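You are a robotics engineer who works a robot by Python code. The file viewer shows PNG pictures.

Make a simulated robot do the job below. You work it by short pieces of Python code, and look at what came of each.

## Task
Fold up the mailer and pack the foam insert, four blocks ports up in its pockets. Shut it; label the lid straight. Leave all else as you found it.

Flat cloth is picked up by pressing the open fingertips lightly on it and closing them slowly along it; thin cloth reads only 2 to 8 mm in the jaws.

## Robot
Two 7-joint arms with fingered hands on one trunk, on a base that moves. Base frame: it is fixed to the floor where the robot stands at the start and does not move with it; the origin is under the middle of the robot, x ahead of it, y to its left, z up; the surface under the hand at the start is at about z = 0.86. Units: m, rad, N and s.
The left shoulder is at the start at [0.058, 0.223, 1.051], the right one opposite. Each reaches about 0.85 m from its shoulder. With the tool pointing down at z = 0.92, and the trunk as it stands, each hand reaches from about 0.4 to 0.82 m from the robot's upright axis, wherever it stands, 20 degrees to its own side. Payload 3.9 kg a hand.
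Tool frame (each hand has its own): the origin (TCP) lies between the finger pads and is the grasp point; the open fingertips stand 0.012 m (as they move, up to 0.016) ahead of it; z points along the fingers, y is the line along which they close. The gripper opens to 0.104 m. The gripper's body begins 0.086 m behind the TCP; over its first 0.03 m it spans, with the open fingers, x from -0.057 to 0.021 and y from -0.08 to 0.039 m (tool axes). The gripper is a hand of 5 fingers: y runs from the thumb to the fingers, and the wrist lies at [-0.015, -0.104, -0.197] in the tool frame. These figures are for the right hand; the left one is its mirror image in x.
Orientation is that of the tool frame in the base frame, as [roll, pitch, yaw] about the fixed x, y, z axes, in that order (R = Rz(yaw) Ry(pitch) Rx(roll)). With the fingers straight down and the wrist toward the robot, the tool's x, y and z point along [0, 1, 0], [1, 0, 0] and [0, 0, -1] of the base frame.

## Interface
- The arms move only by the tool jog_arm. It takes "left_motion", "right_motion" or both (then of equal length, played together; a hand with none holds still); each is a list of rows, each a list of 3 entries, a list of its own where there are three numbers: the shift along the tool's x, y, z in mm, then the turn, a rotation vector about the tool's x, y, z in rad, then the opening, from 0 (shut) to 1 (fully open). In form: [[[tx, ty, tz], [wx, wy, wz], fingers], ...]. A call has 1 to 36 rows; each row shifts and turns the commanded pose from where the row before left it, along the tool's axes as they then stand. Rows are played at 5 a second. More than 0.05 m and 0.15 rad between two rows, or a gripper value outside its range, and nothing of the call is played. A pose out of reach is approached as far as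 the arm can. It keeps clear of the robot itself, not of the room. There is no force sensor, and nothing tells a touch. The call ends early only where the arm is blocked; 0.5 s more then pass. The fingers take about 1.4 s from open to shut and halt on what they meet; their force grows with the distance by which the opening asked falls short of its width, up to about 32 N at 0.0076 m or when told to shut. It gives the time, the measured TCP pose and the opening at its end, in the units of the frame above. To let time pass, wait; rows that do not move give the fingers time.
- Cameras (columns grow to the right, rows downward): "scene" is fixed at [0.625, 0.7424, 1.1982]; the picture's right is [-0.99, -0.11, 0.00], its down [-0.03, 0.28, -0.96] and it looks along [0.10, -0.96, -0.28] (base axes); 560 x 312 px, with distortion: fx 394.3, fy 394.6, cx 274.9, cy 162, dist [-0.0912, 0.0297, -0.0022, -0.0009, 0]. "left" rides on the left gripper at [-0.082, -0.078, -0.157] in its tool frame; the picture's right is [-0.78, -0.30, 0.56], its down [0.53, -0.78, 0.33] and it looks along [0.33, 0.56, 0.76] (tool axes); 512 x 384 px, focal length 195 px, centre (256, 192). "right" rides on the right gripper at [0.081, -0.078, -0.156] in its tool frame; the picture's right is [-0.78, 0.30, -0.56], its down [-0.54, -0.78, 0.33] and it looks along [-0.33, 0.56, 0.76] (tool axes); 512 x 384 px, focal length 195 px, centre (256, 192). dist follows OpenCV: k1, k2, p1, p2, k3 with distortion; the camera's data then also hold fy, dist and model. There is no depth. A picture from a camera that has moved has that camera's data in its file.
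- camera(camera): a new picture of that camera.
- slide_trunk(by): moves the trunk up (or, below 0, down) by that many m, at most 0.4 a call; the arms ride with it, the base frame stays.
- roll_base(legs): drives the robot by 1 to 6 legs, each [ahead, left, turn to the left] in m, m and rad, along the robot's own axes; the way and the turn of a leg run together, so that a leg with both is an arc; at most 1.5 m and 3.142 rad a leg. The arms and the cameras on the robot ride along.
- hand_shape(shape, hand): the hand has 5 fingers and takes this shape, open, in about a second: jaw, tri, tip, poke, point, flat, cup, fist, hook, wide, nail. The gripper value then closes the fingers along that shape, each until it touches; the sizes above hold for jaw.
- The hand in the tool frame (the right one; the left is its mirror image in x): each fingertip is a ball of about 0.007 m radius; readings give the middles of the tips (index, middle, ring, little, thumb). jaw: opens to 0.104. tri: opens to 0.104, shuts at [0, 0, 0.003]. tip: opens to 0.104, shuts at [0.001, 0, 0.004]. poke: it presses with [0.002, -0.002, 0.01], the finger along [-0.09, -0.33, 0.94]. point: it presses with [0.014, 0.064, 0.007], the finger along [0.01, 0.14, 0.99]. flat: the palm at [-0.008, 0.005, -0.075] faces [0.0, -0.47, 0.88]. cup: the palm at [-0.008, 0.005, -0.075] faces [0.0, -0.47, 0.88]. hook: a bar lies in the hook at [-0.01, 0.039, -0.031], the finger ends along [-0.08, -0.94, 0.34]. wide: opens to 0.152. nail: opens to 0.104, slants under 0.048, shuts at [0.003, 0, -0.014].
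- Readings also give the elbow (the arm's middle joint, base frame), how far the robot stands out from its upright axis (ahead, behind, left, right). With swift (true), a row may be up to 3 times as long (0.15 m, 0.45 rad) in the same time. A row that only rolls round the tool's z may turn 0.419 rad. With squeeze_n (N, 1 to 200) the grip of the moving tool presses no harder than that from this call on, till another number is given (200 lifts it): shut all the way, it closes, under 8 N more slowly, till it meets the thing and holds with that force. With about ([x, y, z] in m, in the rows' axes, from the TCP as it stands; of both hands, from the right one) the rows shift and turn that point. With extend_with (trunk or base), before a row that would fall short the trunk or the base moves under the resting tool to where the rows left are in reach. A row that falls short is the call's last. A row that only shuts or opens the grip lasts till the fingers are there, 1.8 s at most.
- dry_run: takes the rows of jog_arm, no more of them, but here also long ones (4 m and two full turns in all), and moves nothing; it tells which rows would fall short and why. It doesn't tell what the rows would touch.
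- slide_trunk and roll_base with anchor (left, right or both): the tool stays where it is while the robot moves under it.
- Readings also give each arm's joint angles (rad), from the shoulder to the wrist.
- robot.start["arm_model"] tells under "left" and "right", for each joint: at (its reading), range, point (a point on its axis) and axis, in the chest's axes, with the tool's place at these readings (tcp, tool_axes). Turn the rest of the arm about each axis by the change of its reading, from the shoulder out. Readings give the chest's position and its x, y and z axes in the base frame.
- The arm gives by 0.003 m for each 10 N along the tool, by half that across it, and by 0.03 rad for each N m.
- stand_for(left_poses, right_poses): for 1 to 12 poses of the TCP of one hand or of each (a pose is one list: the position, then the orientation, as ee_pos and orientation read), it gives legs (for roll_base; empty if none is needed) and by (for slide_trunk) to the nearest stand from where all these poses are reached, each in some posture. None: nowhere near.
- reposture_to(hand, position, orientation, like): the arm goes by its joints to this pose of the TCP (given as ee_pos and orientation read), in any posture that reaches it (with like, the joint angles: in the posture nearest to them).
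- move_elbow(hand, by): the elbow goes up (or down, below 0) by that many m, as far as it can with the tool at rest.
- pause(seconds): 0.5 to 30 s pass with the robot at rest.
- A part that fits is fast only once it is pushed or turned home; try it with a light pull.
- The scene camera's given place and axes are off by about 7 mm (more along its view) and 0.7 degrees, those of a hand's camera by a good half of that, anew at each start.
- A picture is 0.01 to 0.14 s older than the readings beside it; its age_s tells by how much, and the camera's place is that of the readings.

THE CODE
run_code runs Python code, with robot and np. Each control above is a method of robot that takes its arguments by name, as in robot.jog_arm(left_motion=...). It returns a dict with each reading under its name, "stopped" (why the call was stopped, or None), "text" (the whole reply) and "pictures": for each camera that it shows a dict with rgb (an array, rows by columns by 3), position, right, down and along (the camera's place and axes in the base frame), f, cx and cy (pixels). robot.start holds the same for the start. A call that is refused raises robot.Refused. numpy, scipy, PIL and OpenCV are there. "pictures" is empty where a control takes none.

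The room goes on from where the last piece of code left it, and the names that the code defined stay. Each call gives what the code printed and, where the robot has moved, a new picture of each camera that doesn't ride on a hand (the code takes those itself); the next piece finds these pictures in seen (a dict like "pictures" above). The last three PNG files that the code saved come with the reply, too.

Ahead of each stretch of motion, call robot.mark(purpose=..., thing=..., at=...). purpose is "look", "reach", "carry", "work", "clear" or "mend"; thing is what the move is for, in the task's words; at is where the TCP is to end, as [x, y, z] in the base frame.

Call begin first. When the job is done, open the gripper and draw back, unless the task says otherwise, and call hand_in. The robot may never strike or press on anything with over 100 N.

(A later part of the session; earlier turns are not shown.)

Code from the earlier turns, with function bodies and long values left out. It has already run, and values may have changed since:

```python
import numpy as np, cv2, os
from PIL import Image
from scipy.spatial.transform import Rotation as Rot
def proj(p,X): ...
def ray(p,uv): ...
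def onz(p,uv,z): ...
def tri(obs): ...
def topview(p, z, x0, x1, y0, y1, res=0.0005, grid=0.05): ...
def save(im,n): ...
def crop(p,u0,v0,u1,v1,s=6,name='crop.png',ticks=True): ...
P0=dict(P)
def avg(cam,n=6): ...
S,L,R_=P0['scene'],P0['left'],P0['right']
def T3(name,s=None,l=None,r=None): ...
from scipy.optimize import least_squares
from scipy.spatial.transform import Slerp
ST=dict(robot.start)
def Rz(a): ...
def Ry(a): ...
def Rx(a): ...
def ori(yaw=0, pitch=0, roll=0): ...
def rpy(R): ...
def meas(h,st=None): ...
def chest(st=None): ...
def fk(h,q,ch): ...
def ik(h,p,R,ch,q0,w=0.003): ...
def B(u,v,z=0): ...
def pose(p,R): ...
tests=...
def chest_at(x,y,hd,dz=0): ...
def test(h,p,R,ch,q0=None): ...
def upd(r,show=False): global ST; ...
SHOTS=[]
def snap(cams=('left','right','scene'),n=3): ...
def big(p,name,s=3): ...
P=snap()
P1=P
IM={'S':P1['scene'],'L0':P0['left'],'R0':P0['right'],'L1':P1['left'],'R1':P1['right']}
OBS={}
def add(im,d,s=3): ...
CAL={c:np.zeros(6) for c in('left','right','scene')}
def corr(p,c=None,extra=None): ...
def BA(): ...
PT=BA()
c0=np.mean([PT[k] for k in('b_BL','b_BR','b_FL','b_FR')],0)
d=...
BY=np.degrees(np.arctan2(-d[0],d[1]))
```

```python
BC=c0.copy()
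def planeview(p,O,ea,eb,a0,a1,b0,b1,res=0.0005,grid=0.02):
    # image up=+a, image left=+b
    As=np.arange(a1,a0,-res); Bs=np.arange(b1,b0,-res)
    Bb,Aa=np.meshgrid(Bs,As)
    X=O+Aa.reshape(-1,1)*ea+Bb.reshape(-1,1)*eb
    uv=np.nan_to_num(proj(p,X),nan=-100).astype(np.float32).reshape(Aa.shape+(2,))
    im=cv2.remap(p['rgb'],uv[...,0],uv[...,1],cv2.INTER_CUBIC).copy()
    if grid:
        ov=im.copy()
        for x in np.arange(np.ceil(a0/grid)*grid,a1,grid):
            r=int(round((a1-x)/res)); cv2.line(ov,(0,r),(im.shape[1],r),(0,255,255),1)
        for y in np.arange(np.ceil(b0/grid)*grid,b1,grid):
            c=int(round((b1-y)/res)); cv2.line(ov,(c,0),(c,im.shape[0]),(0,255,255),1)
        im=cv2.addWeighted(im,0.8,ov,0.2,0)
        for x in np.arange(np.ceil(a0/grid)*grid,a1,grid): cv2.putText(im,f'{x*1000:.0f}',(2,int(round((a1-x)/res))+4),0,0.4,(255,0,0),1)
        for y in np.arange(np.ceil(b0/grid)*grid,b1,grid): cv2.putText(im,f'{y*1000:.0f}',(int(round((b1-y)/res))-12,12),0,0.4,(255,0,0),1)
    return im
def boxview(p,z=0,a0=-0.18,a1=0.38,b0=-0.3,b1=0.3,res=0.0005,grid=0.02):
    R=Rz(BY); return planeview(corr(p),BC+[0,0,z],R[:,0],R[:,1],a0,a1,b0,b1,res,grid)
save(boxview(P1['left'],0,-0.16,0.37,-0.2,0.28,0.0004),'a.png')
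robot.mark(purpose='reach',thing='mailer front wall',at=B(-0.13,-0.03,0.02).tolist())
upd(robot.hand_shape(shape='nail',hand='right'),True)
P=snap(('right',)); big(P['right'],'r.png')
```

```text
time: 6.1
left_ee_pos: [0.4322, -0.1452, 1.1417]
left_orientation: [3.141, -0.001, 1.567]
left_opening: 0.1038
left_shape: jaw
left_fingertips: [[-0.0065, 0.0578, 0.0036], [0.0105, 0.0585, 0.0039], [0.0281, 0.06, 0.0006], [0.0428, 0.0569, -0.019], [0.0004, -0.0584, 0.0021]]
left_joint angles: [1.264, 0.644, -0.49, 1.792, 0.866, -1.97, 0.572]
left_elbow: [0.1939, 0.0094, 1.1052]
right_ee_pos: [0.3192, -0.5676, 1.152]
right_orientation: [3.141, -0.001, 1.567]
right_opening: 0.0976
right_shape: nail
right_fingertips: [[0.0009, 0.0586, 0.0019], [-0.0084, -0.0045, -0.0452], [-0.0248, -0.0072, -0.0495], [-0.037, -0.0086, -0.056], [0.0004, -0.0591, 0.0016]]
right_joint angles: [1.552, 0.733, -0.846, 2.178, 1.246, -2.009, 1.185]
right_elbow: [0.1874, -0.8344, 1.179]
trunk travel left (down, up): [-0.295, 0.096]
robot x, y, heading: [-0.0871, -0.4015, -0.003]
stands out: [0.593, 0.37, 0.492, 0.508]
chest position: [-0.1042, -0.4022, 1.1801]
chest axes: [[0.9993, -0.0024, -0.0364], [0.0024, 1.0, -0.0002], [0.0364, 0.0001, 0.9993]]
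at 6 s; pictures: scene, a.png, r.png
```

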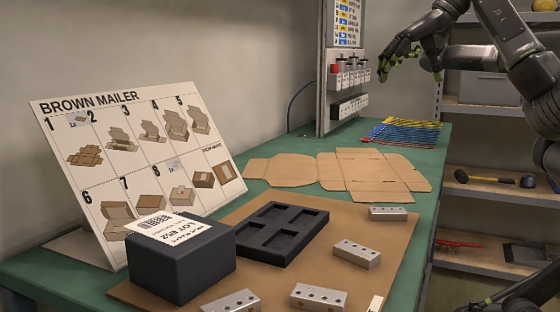

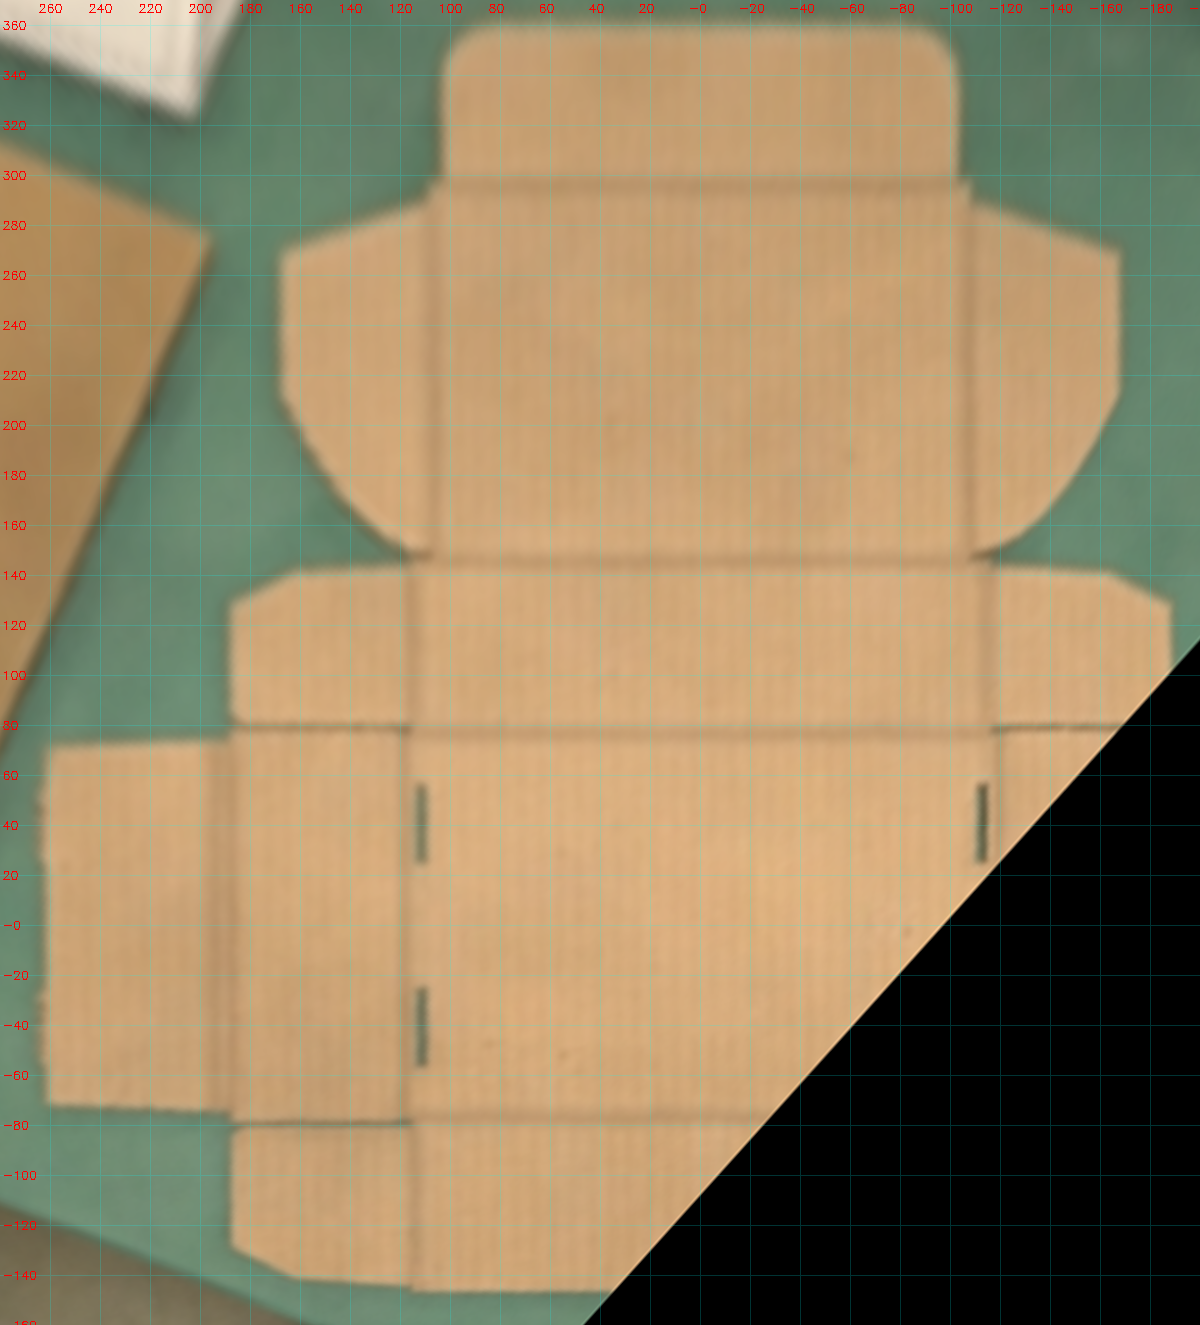

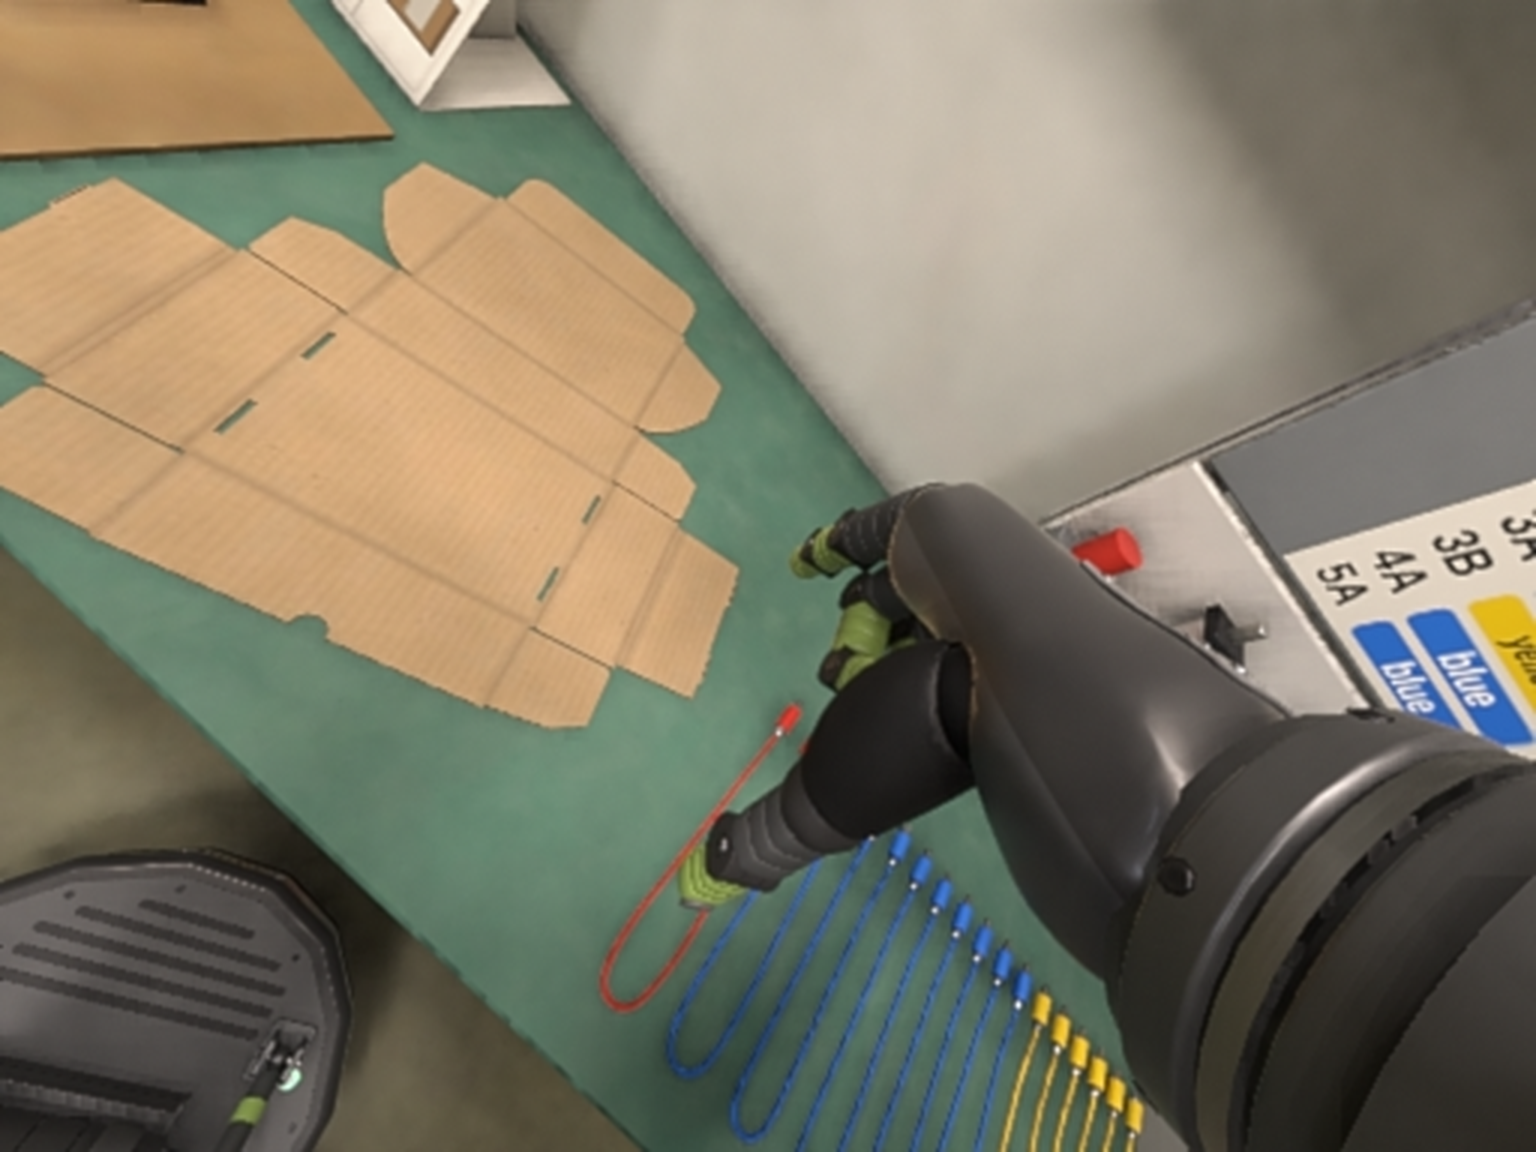

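```python
CMD={h:[*meas(h),1.0] for h in('left','right')}
def rv(R): return Rot.from_matrix(R).as_rotvec()
def path(start,wps,vmax=0.03,wmax=0.12,n=None,ease=True,smooth=True):
    # wps: list of (p,R,open); returns dense list of poses (without start)
    K=[tuple(start)]+[tuple(w) for w in wps]
    Kf=[K[0]]
    for k in K[1:]: Kf.append(tuple(Kf[-1][i] if k[i] is None else k[i] for i in range(3)))
    K=Kf
    seg=[max(np.linalg.norm(np.array(b[0])-a[0])/vmax,np.linalg.norm(rv(a[1].T@b[1]))/wmax,abs(b[2]-a[2])/0.15,1e-3) for a,b in zip(K,K[1:])]
    s=np.r_[0,np.cumsum(seg)]
    if n is None: n=int(np.ceil(s[-1]*(1.2 if ease else 1)+(0.5 if ease else 0)))
    t=np.arange(1,n+1)/n
    if ease and n>2:
        a=0.17; v=1/(1-a)
        t=np.where(t<a,v*t*t/(2*a),np.where(t>1-a,1-v*(1-t)**2/(2*a),v*(t-a/2)))
    t=np.clip(t*s[-1],0,s[-1]); sl=Slerp(s,Rot.from_matrix([k[1] for k in K]))
    Ps=np.array([k[0] for k in K],float)
    if smooth and len(K)>2:
        from scipy.interpolate import PchipInterpolator
        pp=PchipInterpolator(s,Ps)(t)
    else: pp=np.stack([np.interp(t,s,Ps[:,i]) for i in range(3)],1)
    oo=np.interp(t,s,[k[2] for k in K])
    return [(pp[i],sl(t[i]).as_matrix(),float(oo[i])) for i in range(n)]
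def torows(start,poses):
    rows=[];p,R,_=start
    for q,Q,o in poses:
        rows.append([(R.T@(q-p)*1000).tolist(),rv(R.T@Q).tolist(),float(np.clip(o,0,1))]); p,R=q,Q
    return rows
def tips(h):
    p,R=meas(h); return p+np.array(ST[h+'_fingertips'])@R.T
def toB(X): return (np.asarray(X)-BC)@Rz(BY)
def rep(hs=('left','right')):
    for h in hs:
        p,R=meas(h); c=CMD[h]; t=toB(tips(h))*1000
        print(h,'tcpB',np.round(toB(p)*1000,1),'err',np.round((p-c[0])@Rz(BY)*1000,1),'rot',np.round(np.degrees(rv(R@c[1].T)),1),'open',ST[h+'_opening'],'| idx',t[0].round(1),'thumb',t[4].round(1),'| tool',ST[h+'_fingertips'][0],ST[h+'_fingertips'][4],'elb',ST[h+'_elbow'])
def play(left=None,right=None,dry=False,quiet=False,**kw):
    D={h:v for h,v in(('left',left),('right',right)) if v}
    n=max(len(v) for v in D.values())
    for h in D: D[h]=list(D[h])+[D[h][-1]]*(n-len(D[h]))
    if dry:
        m=min(n,36); idx=np.unique(np.round(np.linspace(0,n-1,m)).astype(int))
        r=robot.dry_run(**{h+'_motion':torows(CMD[h],[D[h][i] for i in idx]) for h in D}); print(n,'rows:',r['text']); return r
    for i in range(0,n,36):
        r=upd(robot.jog_arm(**{h+'_motion':torows(CMD[h],D[h][i:i+36]) for h in D},**kw))
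        for h in D: CMD[h]=list(D[h][i:i+36][-1])
        extra=[l for l in r['text'].split('\n') if not l.startswith(('time','left_','right_','trunk','robot x','stands','chest'))]
        if extra: print(extra)
        if r.get('stopped') or any('short' in l for l in extra):
            print('call ended early'); break
    if not quiet: rep(D.keys())
    return r
def go(left=None,right=None,dry=False,vmax=0.03,wmax=0.12,n=None,quiet=False,smooth=True,**kw):
    D={h:v for h,v in(('left',left),('right',right)) if v}
    if n is None: n=max(len(path(CMD[h],D[h],vmax,wmax)) for h in D)
    return play(**{h:path(CMD[h],D[h],vmax,wmax,n,smooth=smooth) for h in D},dry=dry,quiet=quiet,**kw)
def sync(h):
    p,R=meas(h); CMD[h][0]=p; CMD[h][1]=R
def at(X,R,off): return np.asarray(X)-R@np.asarray(off)
RL=ori(BY-75); RR=ori(BY+10,25)
wl=[(B(0.045,0.09,0.03),RL,0.7)]
wr=[(at(B(-0.165,-0.04,0.035),RR,[0,-0.027,-0.005]),RR,0.40)]
go(wl,wr,dry=True)
```

```text
14 rows: every row is in reach
left fingertips at the last pose, as now bent (base frame): [[0.534, -0.364, 0.886], [0.551, -0.36, 0.885], [0.567, -0.356, 0.889], [0.581, -0.348, 0.908], [0.506, -0.25, 0.887]]
right fingertips at the last pose, as now bent (base frame): [[0.394, -0.427, 0.924], [0.32, -0.452, 0.942], [0.318, -0.469, 0.948], [0.316, -0.481, 0.954], [0.289, -0.45, 0.874]]
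at 8 s; pictures: scene
```

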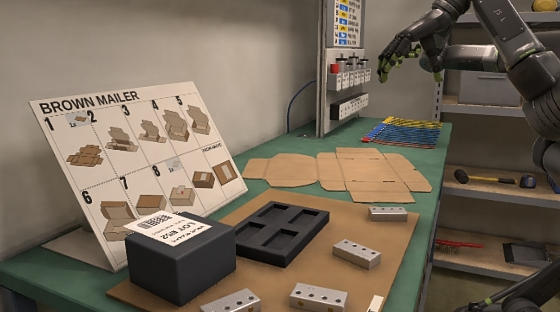

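```python
robot.mark(purpose='reach',thing='mailer front wall',at=wr[0][0].tolist())
upd(robot.hand_shape(shape='nail',hand='left'))
go(wl,wr)
P=snap(); big(P['left'],'l.png',2.5);big(P['right'],'r.png',2.5); crop(P['scene'],280,60,560,230,5,'s.png')
print(ST['text'])
```

```text
["left joints allow a turn about the tool's z of: [0.349, -2.793]", "right joints allow a turn about the tool's z of: [0.698, -1.571]"]
left tcpB [46.4 87.4 32.4] err [ 1.4 -2.6  2.4] rot [-0.1 -0.2  0.1] open 0.0732 | idx [57.3 46.2 27.7] thumb [ 35.6 130.6  28.9] | tool [-0.0002, 0.0426, 0.0048] [0.0007, -0.0445, 0.0033] elb [0.2255, -0.0993, 1.0455]
right tcpB [-140.7  -37.9   42.7] err [-1.8 -2.6  0.8] rot [-0.  -0.1  0.1] open 0.0415 | idx [-121.4  -33.3   67.4] thumb [-172.3  -42.7   44.3] | tool [0.0012, 0.0284, -0.014] [0.0009, -0.0283, -0.0151] elb [0.1804, -0.7927, 1.0395]
time: 13.3
left_ee_pos: [0.5248, -0.3078, 0.8905]
left_orientation: [3.138, -0.003, 0.297]
left_opening: 0.0732
left_shape: nail
left_fingertips: [[-0.0002, 0.0426, 0.0048], [0.0088, -0.003, -0.0463], [0.0253, -0.0063, -0.0543], [0.0361, -0.0076, -0.0616], [0.0007, -0.0445, 0.0033]]
left_joint angles: [1.131, 0.293, -0.782, 0.96, 1.314, -1.332, -0.881]
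left_elbow: [0.2255, -0.0993, 1.0455]
right_ee_pos: [0.3421, -0.4395, 0.9008]
right_orientation: [2.703, 0.001, 1.781]
right_opening: 0.0415
right_shape: nail
right_fingertips: [[0.0012, 0.0284, -0.014], [-0.0084, -0.0037, -0.0478], [-0.025, -0.007, -0.0562], [-0.0364, -0.0081, -0.0623], [0.0009, -0.0283, -0.0151]]
right_joint angles: [1.101, 0.602, -1.613, 2.265, -0.042, -1.48, 1.501]
right_elbow: [0.1804, -0.7927, 1.0395]
left joints allow a turn about the tool's z of: [0.349, -2.793]
right joints allow a turn about the tool's z of: [0.698, -1.571]
trunk travel left (down, up): [-0.295, 0.096]
robot x, y, heading: [-0.0871, -0.4015, -0.003]
stands out: [0.675, 0.37, 0.383, 0.455]
chest position: [-0.1025, -0.4009, 1.1794]
chest axes: [[0.9993, -0.0024, -0.0374], [0.0024, 1.0, 0.0], [0.0374, -0.0001, 0.9993]]
at 13 s; pictures: scene, l.png, r.png, s.png
```

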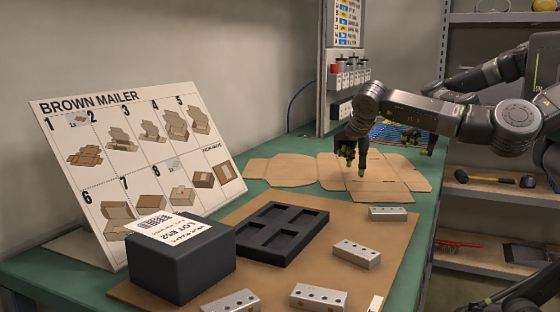

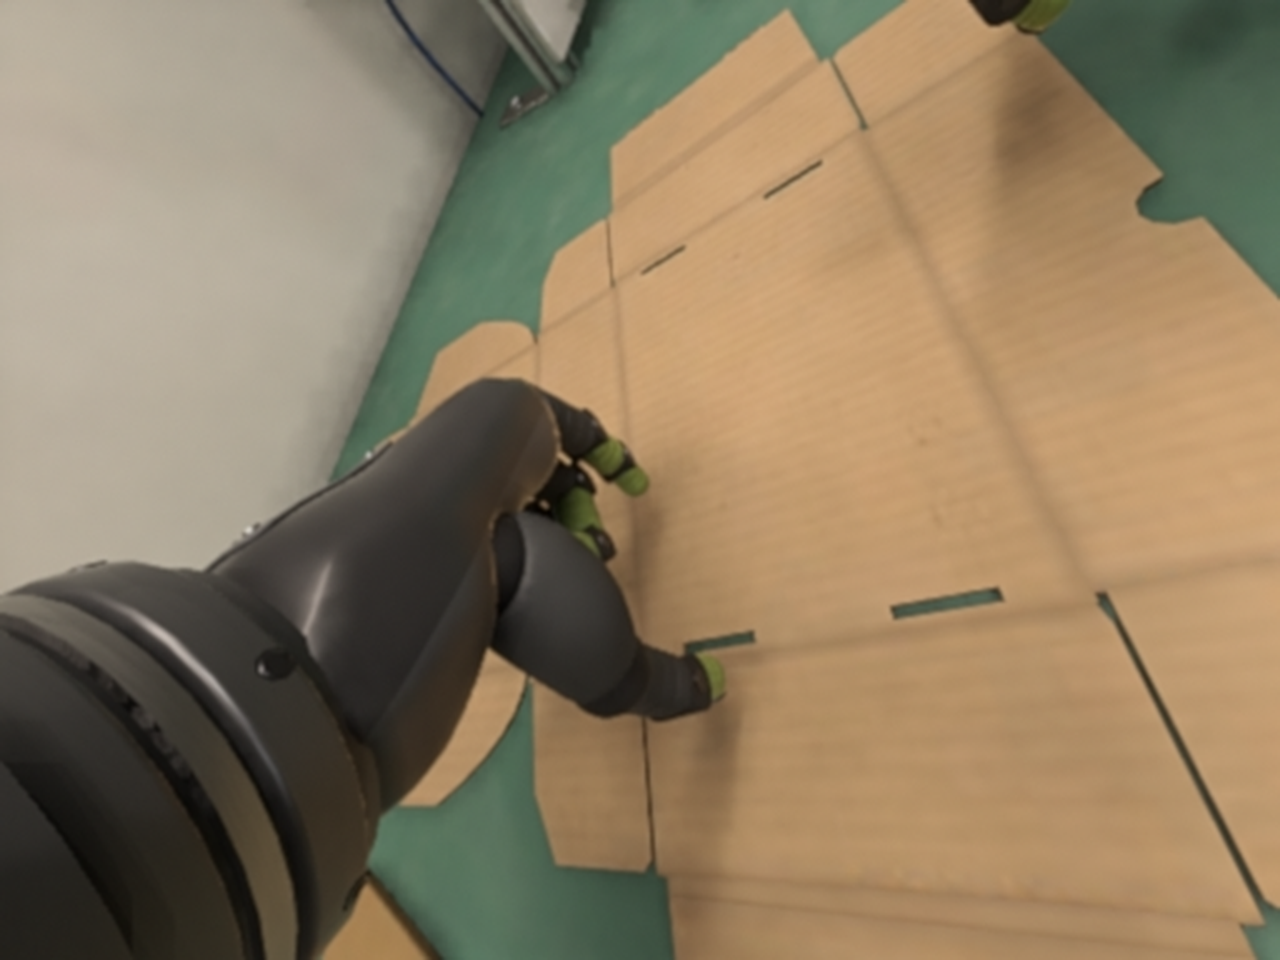

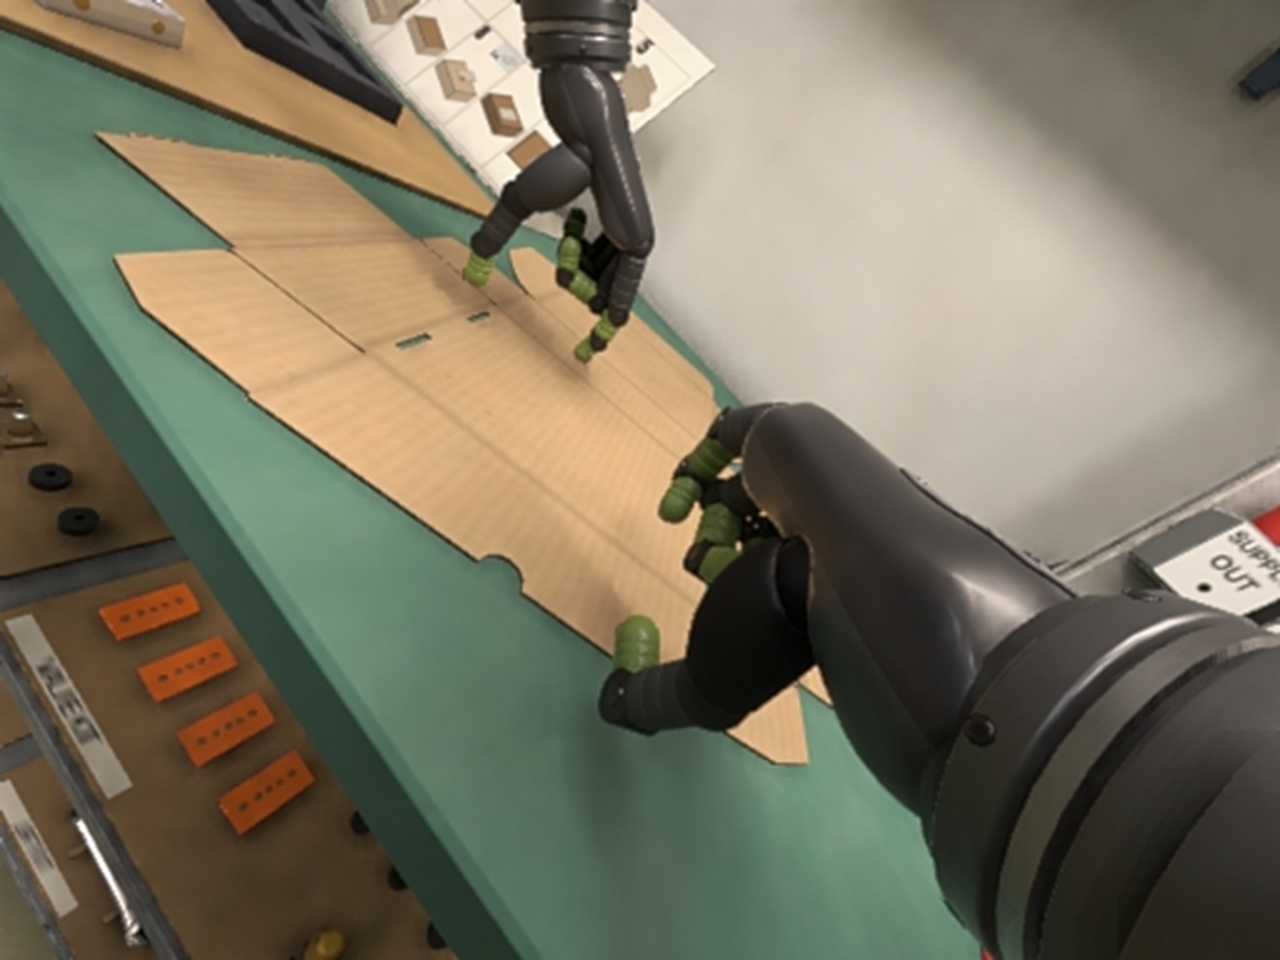

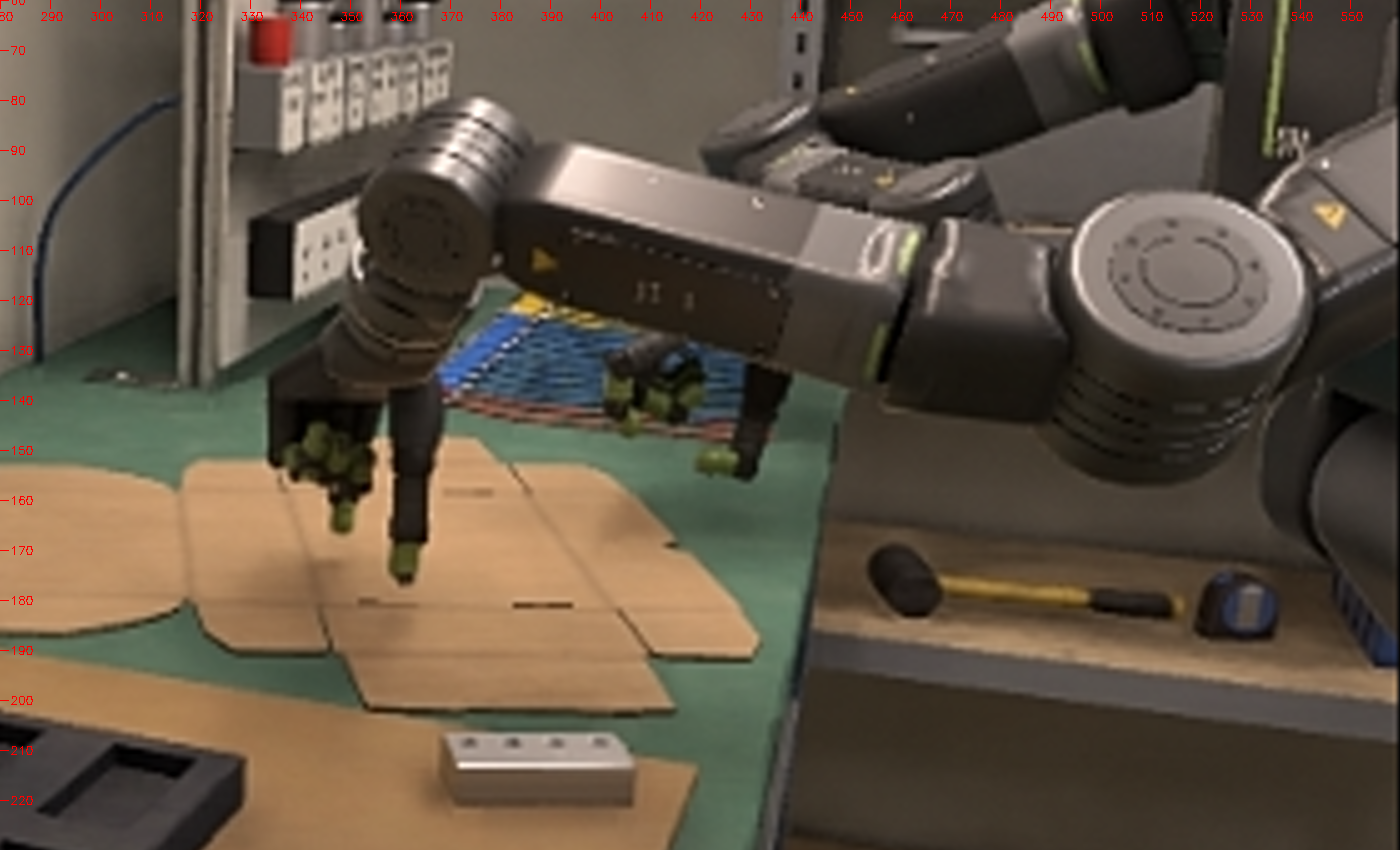

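```python
P2=P
IM['L2']=P2['left']; IM['R2']=P2['right']
add('L2',dict(b_FL=(1100,594),b_FR=(864,128),b_BR=(613,287),b_sLN=(947,603),b_sRN=(793,179.5),b_sRF=(663,260),b_inRF=(611,150),b_inRN=(788,11),b_earBLc=(554,863),b_earBLo=(649,871),b_earBRo=(606,219),b_earBRc=(555,253),b_wingL=(438,805),b_lidNR=(537,343),b_nL=(1203,217),b_nR=(1163,176)),2.5)
add('R2',dict(b_FL=(364,351),b_sLN=(413,341.5),b_sLF=(478,317),b_inLN=(96,134),b_inLF=(326,166),b_earFLc=(114,256),b_fwL=(247,396),b_nL=(477,560),b_nR=(522,592),b_earFRc=(808,763),shTR=(716,67),fNR=(403,106)),2.5)
PT=BA()
for k in('b_FL','b_FR','b_BL','b_BR','b_nL','b_nR','b_inLN','b_inRN'): print(k,np.round(toB(PT[k])*1000,1))
def mark_pts(im,p,X,u0,v0,s,col=(255,0,0)):
    for uv in proj(corr(p),X):
        if np.isfinite(uv).all(): cv2.circle(im,(int(round((uv[0]-u0)*s)),int(round((uv[1]-v0)*s))),3,col,-1)
    return im
im=crop(P2['scene'],390,120,450,165,20,None); save(mark_pts(im,P2['scene'],tips('right'),390,120,20),'a.png')
im=crop(P2['right'],170,60,280,160,11,None); save(mark_pts(im,P2['right'],tips('left'),170,60,11),'b.png')
im=crop(P2['right'],220,160,340,310,8,None); save(mark_pts(im,P2['right'],tips('right'),220,160,8),'c.png')
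```

```text
left [-4.   2.9 -0.1 -0.9 -6.2 -4.6] sd [1.6 1.5 1.7 2.2 2.4 2.4]
right [-3.2  0.3 -9.4  3.9  2.   7.1] sd [1.9 1.3 1.7 2.3 2.  2. ]
scene [-4.   1.2 19.4  5.   3.6  7.9] sd [2.7 2.5 3.5 1.9 2.6 2.6]
zb 0.8597978891441375 0.002070237824110729
[[-0.3  0.3 -0.4  0.   0.1 -0.2]
 [-0.1  0.1  0.3 -0.9  1.   1. ]
 [ 0.7 -0.2  0.4 -0.9 -0.2 -0.7]
 [ 0.1  0.1 -0.1 -0.3  0.1  0.2]
 [-0.5  0.1 -0.   0.7 -0.2  0.6]
 [-0.2 -0.2 -0.4  3.3 -1.  -0.7]]
{'S': 0.81, 'L0': 0.39, 'R0': 0.42, 'L1': 0.27, 'R1': 0.27, 'L2': 4.42, 'R2': 13.35}
b_FL [-81.8 120.9   1.8]
b_FR [ -81.6 -111.9    1.7]
b_BL [ 75.1 121.9   1.6]
b_BR [  75.3 -112.3    1.6]
b_nL [-148.9   15.5    1.7]
b_nR [-148.8   -6.9    1.5]
b_inLN [-74.1 265.3   1.7]
b_inRN [ -73.4 -254.6    1.6]
at 13 s; pictures: a.png, b.png, c.png
```

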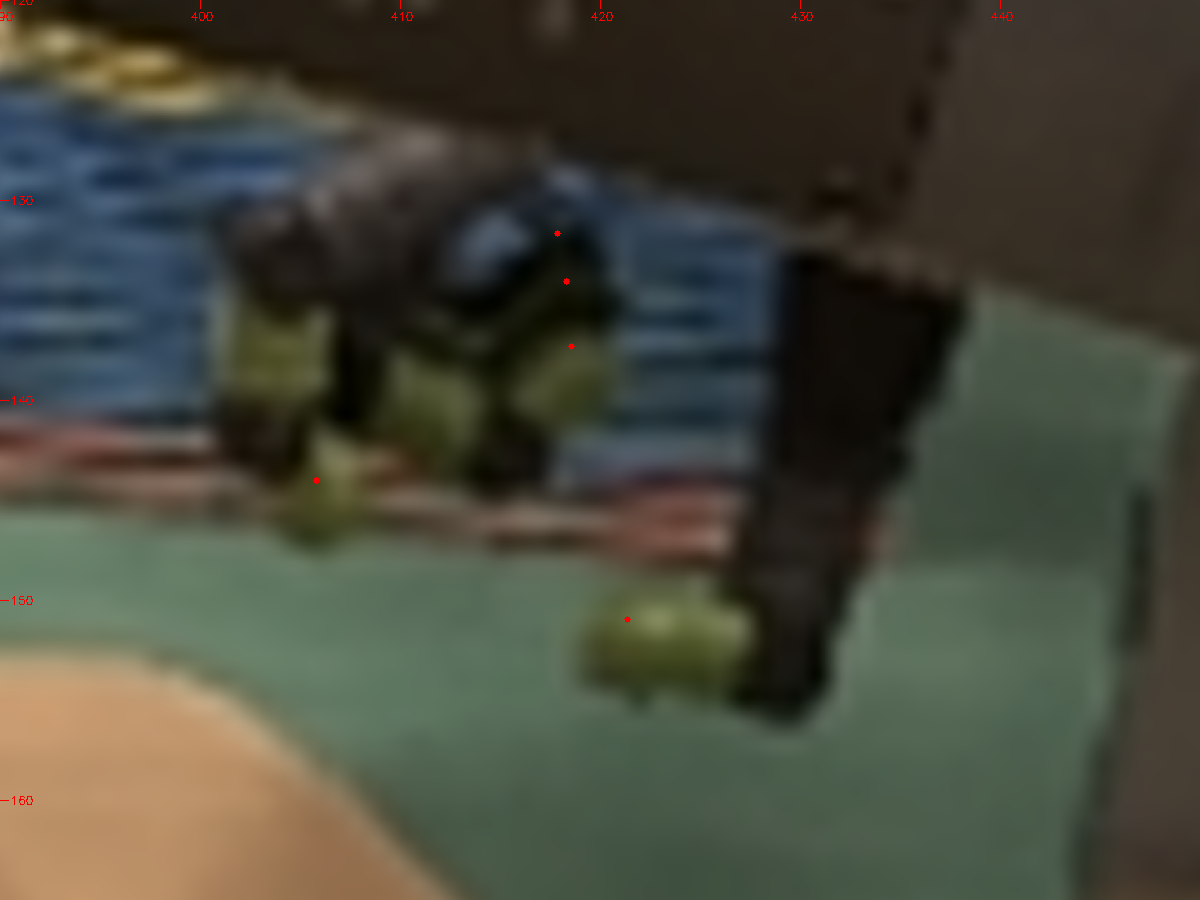

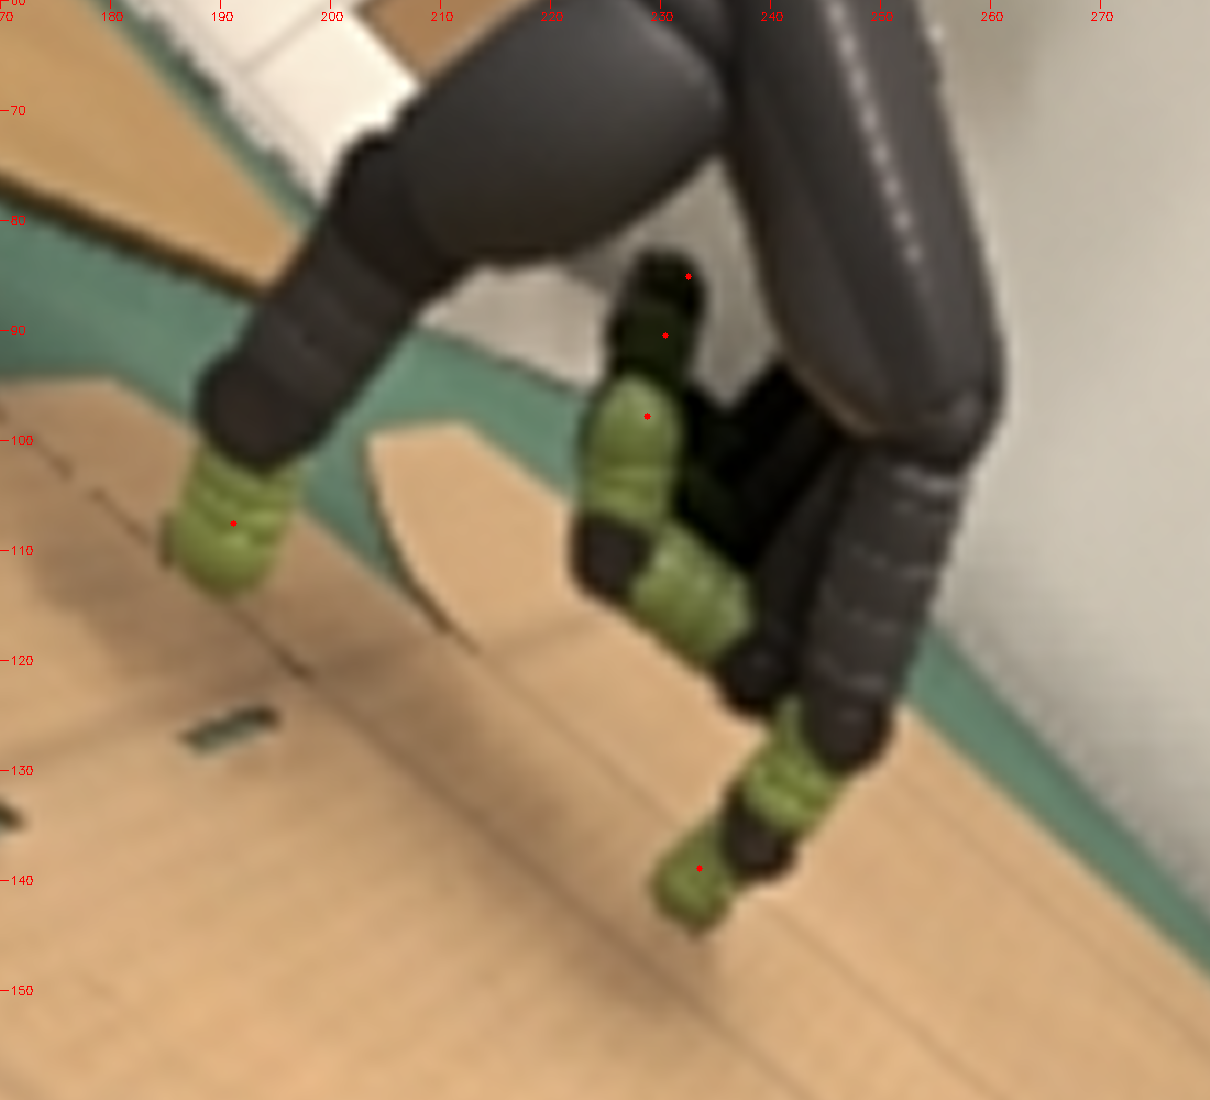

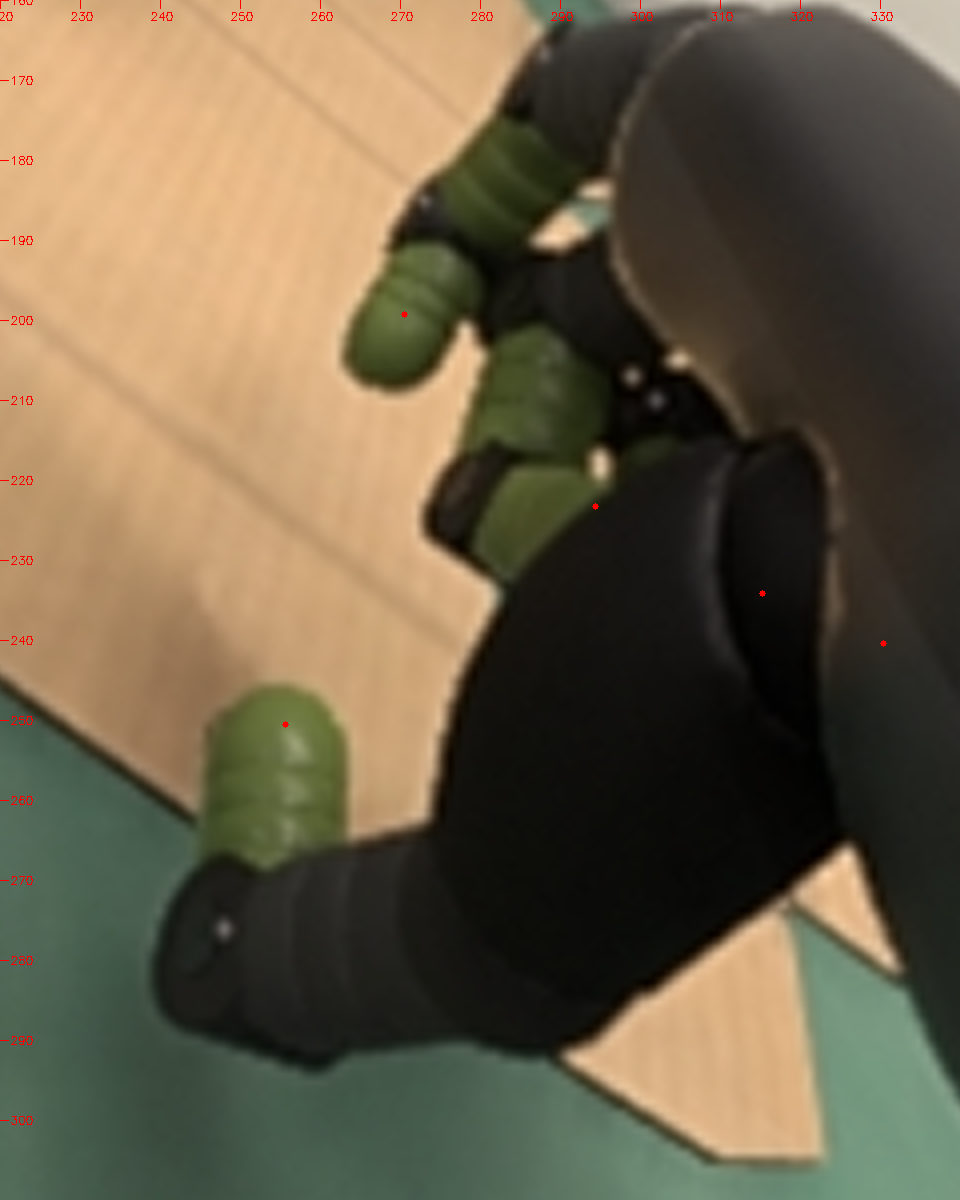

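```python
for k in OBS:
    for i,uv in list(OBS[k].items()):
        if k in PT:
            e=proj(corr(IM[i]),PT[k])[0]-uv
            if np.abs(e).max()>2.0: print(k,i,e.round(1))
```

```text
b_wingL L2 [-25.4  -0.4]
b_sLF S [3.7 0.2]
b_earFLc S [-2.1  2.9]
fNR R0 [2.7 1.1]
fNR S [-2.1  2.9]
fNR R2 [-59.4 -31.2]
at 13 s; pictures: none, as the robot has not moved
```

```python
del OBS['b_wingL']['L2']; del OBS['fNR']['R2']; OBS['b_sLF'].pop('S')
PT=BA()
def boxfit():
    global BC,BY
    BC=np.mean([PT[k] for k in('b_BL','b_BR','b_FL','b_FR')],0)
    d=sum(PT[a]-PT[b] for a,b in(('b_BL','b_BR'),('b_FL','b_FR'),('b_inLF','b_inRF'),('b_inLN','b_inRN'),('b_wingL','b_wingR'))); BY=np.degrees(np.arctan2(-d[0],d[1])); print(BC,BY)
boxfit(); rep()
def shift(h,d,o=None,R=None): return [(CMD[h][0]+Rz(BY)@np.array(d,float)/1000,CMD[h][1] if R is None else R,CMD[h][2] if o is None else o)]
robot.mark(purpose='work',thing='mailer base (hold it down)',at=(CMD['left'][0]-[0,0,0.02]).tolist())
RR=ori(BY+5,7); TH=np.array([0.0009,-0.0283,-0.0151])
go(shift('left',[0,0,-15]),[(at(B(-0.160,-0.04,0.016),RR,TH),RR,0.40)],vmax=0.01)
```

```text
left [-3.9  4.1  0.6  0.4 -6.1 -6.4] sd [1.6 1.6 1.7 2.2 2.4 2.4]
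right [-4.1  0.2 -9.4  4.1  3.4  6.5] sd [2.  1.3 1.7 2.2 2.  2. ]
scene [-1.9  1.6 19.   4.8  1.2  8.4] sd [2.6 2.5 3.5 1.9 2.5 2.6]
zb 0.8589537258726371 0.002128999530392048
[[-0.2  0.4 -0.4 -0.   0.1  0. ]
 [-0.1  0.2  0.4 -0.4  0.3  0.9]
 [ 0.6 -0.3  0.3 -0.7 -0.5 -0.5]
 [ 0.2  0.2 -0.3 -0.3  0.3  0.3]
 [-0.5  0.1  0.1  0.8  0.   0.1]
 [-0.3 -0.4 -0.3  1.2 -0.3 -0.8]]
{'S': 0.52, 'L0': 0.4, 'R0': 0.32, 'L1': 0.27, 'R1': 0.25, 'L2': 0.24, 'R2': 0.32}
[ 0.47852687 -0.39211657  0.85897561] 1.9917833857448313
left tcpB [49.2 82.7 31.5] err [ 1.4 -2.6  2.4] rot [-0.1 -0.2  0.1] open 0.0732 | idx [60.  41.4 26.9] thumb [ 38.3 125.8  28.1] | tool [-0.0002, 0.0426, 0.0048] [0.0007, -0.0445, 0.0033] elb [0.2255, -0.0993, 1.0455]
right tcpB [-138.   -42.6   41.8] err [-1.8 -2.6  0.8] rot [-0.  -0.1  0.1] open 0.0415 | idx [-118.7  -38.    66.6] thumb [-169.7  -47.3   43.5] | tool [0.0012, 0.0284, -0.014] [0.0009, -0.0283, -0.0151] elb [0.1804, -0.7927, 1.0395]
["left joints allow a turn about the tool's z of: [0.349, -2.793]", "right joints allow a turn about the tool's z of: [1.571, -4.189]"]
left tcpB [46.8 84.4 15.3] err [-0.9 -0.8  1.2] rot [-0.2 -0.2  0.1] open 0.0732 | idx [57.7 43.2 10.7] thumb [ 36.  127.6  11.8] | tool [-0.0002, 0.0426, 0.0048] [0.0007, -0.0445, 0.0033] elb [0.2204, -0.0998, 1.0391]
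right tcpB [-134.   -41.2    4.9] err [-3.9 -3.   0.5] rot [0.1 0.  0. ] open 0.0415 | idx [-107.8  -37.8   22.3] thumb [-163.9  -43.    16.5] | tool [0.0012, 0.0284, -0.014] [0.0009, -0.0283, -0.0151] elb [0.1979, -0.7692, 1.0434]
at 15 s; pictures: scene
```

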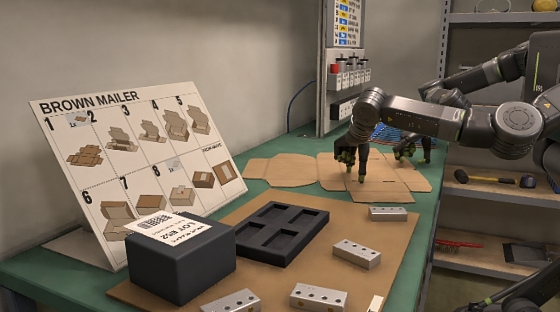

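```python
import io,contextlib
_play=play
def play(left=None,right=None,dry=False,quiet=False,**kw):
    D={h:v for h,v in(('left',left),('right',right)) if v}
    n=max(len(v) for v in D.values())
    for h in D: D[h]=list(D[h])+[D[h][-1]]*(n-len(D[h]))
    if dry:
        m=min(n,36); idx=np.unique(np.round(np.linspace(0,n-1,m)).astype(int))
        r=robot.dry_run(**{h+'_motion':torows(CMD[h],[D[h][i] for i in idx]) for h in D}); print(n,'rows:',[l for l in r['text'].split('\n') if 'fingertips' not in l]); return r
    for i in range(0,n,36):
        r=upd(robot.jog_arm(**{h+'_motion':torows(CMD[h],D[h][i:i+36]) for h in D},**kw))
        for h in D: CMD[h]=list(D[h][i:i+36][-1])
        extra=[l for l in r['text'].split('\n') if not l.startswith(('time','left_','right_','trunk','robot x','stands','chest')) and 'joints allow a turn' not in l]
        if extra: print(extra)
        if r.get('stopped') or any('short' in l for l in extra):
            print('call ended early'); break
    if not quiet: rep(D.keys())
    return r
def fkz(h): return fk(h,ST[h+'_joint angles'],chest())[0]
t0=np.array(ST['left_fingertips'])
for d in(-3,-1.5,-1.5,-1.5,-1.5):
    go(shift('left',[0,0,d]),n=1)
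    dv=np.abs(np.array(ST['left_fingertips'])-t0)[[0,4]].max(); print('defl',dv,'fk',np.round((fkz('left')-CMD['left'][0])*1000,1))
    if dv>0.0007 or (meas('left')[0]-CMD['left'][0])[2]>0.0035: break
```

```text
left tcpB [47.  84.2 15.1] err [-0.7 -1.   4. ] rot [-0.3 -0.2  0.1] open 0.0727 | idx [57.9 43.  10.6] thumb [ 36.1 127.4  11.5] | tool [-0.0002, 0.0426, 0.0048] [0.0007, -0.0445, 0.0033] elb [0.2204, -0.0998, 1.0391]
defl 0.0 fk [-1.9  0.4  5.8]
at 15 s; pictures: scene
```

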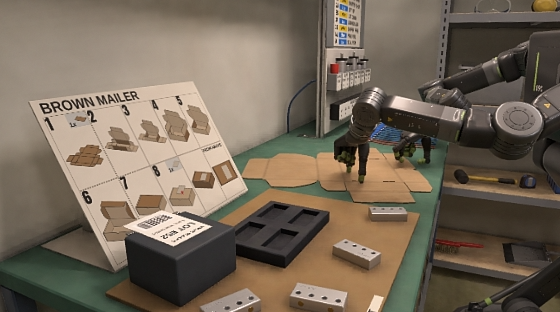

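```python
import inspect
ZB=0.8625
def BA(verbose=True):
    names=[k for k in OBS if len(OBS[k])>=2 or (k.startswith('b_') and len(OBS[k]))]
    ims=[i for i in IM if IM[i]['cam']!='scene']
    X0=[]
    for k in names:
        o=[(IM[i],uv) for i,uv in OBS[k].items()]
        X0.append(PT[k] if k in PT else tri(o)[0] if len(o)>1 else onz(o[0][0],o[0][1],0.862)[0])
    cams=['left','right','scene']
    isb=np.array([k.startswith('b_') for k in names])
    per={i:([j for j,k in enumerate(names) if i in OBS[k]],np.array([OBS[k][i] for k in names if i in OBS[k]])) for i in IM}
    def unpack(x): return x[:18].reshape(3,6),x[18:18+6*len(ims)].reshape(-1,6),x[18+6*len(ims)],x[19+6*len(ims):].reshape(-1,3)
    def f(x,det=False):
        c,e,zb,X=unpack(x); r=[]; D={}
        for i in IM:
            q=corr(IM[i],c[cams.index(IM[i]['cam'])],e[ims.index(i)] if i in ims else None)
            d=proj(q,X[per[i][0]])-per[i][1]; D[i]=d; r.append(d.ravel()/0.4)
        if det: return D
        r.append((c[:2]/np.r_[[0.003]*2,0.005,[0.005]*3]).ravel()); r.append(c[2]/np.r_[0.005,0.005,0.014,[0.009]*3])
        r.append((e/np.r_[[0.001]*3,[0.0015]*3]).ravel()); r.append((X[isb,2]-zb)/0.0003); r.append([(zb-ZB)/0.0004])
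        return np.concatenate(r)
    s=least_squares(f,np.r_[CAL['left'],CAL['right'],CAL['scene'],np.zeros(6*len(ims)),0.862,np.ravel(X0)],loss='soft_l1',x_scale=0.002)
    c,e,zb,X=unpack(s.x); cov=np.linalg.inv(s.jac.T@s.jac); sd=np.sqrt(np.diag(cov))
    for j,k in enumerate(cams): CAL[k]=c[j]; print(k,np.round(c[j]*1000,1),'sd',np.round(sd[6*j:6*j+6]*1000,1))
    print('zb',zb); print({i:round(float(np.sqrt((d**2).mean())),2) for i,d in f(s.x,True).items()})
    return dict(zip(names,X))
PT=BA(); boxfit(); rep()
for k in('b_FL','b_FR','b_BL','b_BR','b_nL','b_nR','b_inLN','b_inRN','b_lidFL','b_lidFR','b_wingL','b_wingR'): print(k,np.round(toB(PT[k])*1000,1))
P=snap(); P3=P
im=crop(P['right'],150,130,350,330,6,None); save(mark_pts(im,P['right'],tips('right'),150,130,6),'c.png')
im=crop(P['scene'],380,125,450,180,16,None); save(mark_pts(im,P['scene'],tips('right'),380,125,16),'a.png')
im=crop(P['left'],330,0,512,130,7,None); save(mark_pts(im,P['left'],tips('right'),330,0,7),'b.png')
```

```text
left [-5.4  2.7 -1.9  0.5 -5.5 -6. ] sd [1.5 1.4 1.1 2.3 2.4 2.5]
right [ -1.9  -0.9 -11.6   3.6   3.5   6.6] sd [1.5 1.3 1.4 2.2 2.1 2.1]
scene [-1.9 -1.2 19.6  5.4  1.7  8.6] sd [2.8 1.9 3.8 1.9 2.6 2.7]
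zb 0.8624197609207194
{'S': 0.52, 'L0': 0.4, 'R0': 0.32, 'L1': 0.27, 'R1': 0.25, 'L2': 0.25, 'R2': 0.32}
[ 0.47818801 -0.39249942  0.86243926] 1.9665476663813615
left tcpB [47.3 84.6 11.7] err [-0.7 -1.   4. ] rot [-0.3 -0.2  0.1] open 0.0727 | idx [58.3 43.4  7.1] thumb [ 36.4 127.7   8.1] | tool [-0.0002, 0.0426, 0.0048] [0.0007, -0.0445, 0.0033] elb [0.2204, -0.0998, 1.0391]
right tcpB [-133.7  -41.     1.7] err [-3.9 -3.1  0.7] rot [ 0.  -0.2  0.1] open 0.0415 | idx [-107.5  -37.5   19.1] thumb [-163.6  -42.8   13.1] | tool [0.0012, 0.0284, -0.014] [0.0009, -0.0283, -0.0151] elb [0.1979, -0.7692, 1.0434]
b_FL [-7.860e+01  1.165e+02  1.000e-01]
b_FR [ -78.4 -116.8    0. ]
b_BL [ 7.840e+01  1.173e+02 -1.000e-01]
b_BR [ 7.86e+01 -1.17e+02 -1.00e-01]
b_nL [-145.7   11.    -0. ]
b_nR [-145.6  -11.4   -0.2]
b_inLN [-70.8 260.5  -0. ]
b_inRN [ -70.2 -260.1   -0. ]
b_lidFL [293.9 107.1  -0. ]
b_lidFR [ 294.6 -105.7   -0. ]
b_wingL [267.9 166.5  -0. ]
b_wingR [ 266.7 -166.3   -0. ]
at 15 s; pictures: c.png, a.png, b.png
```

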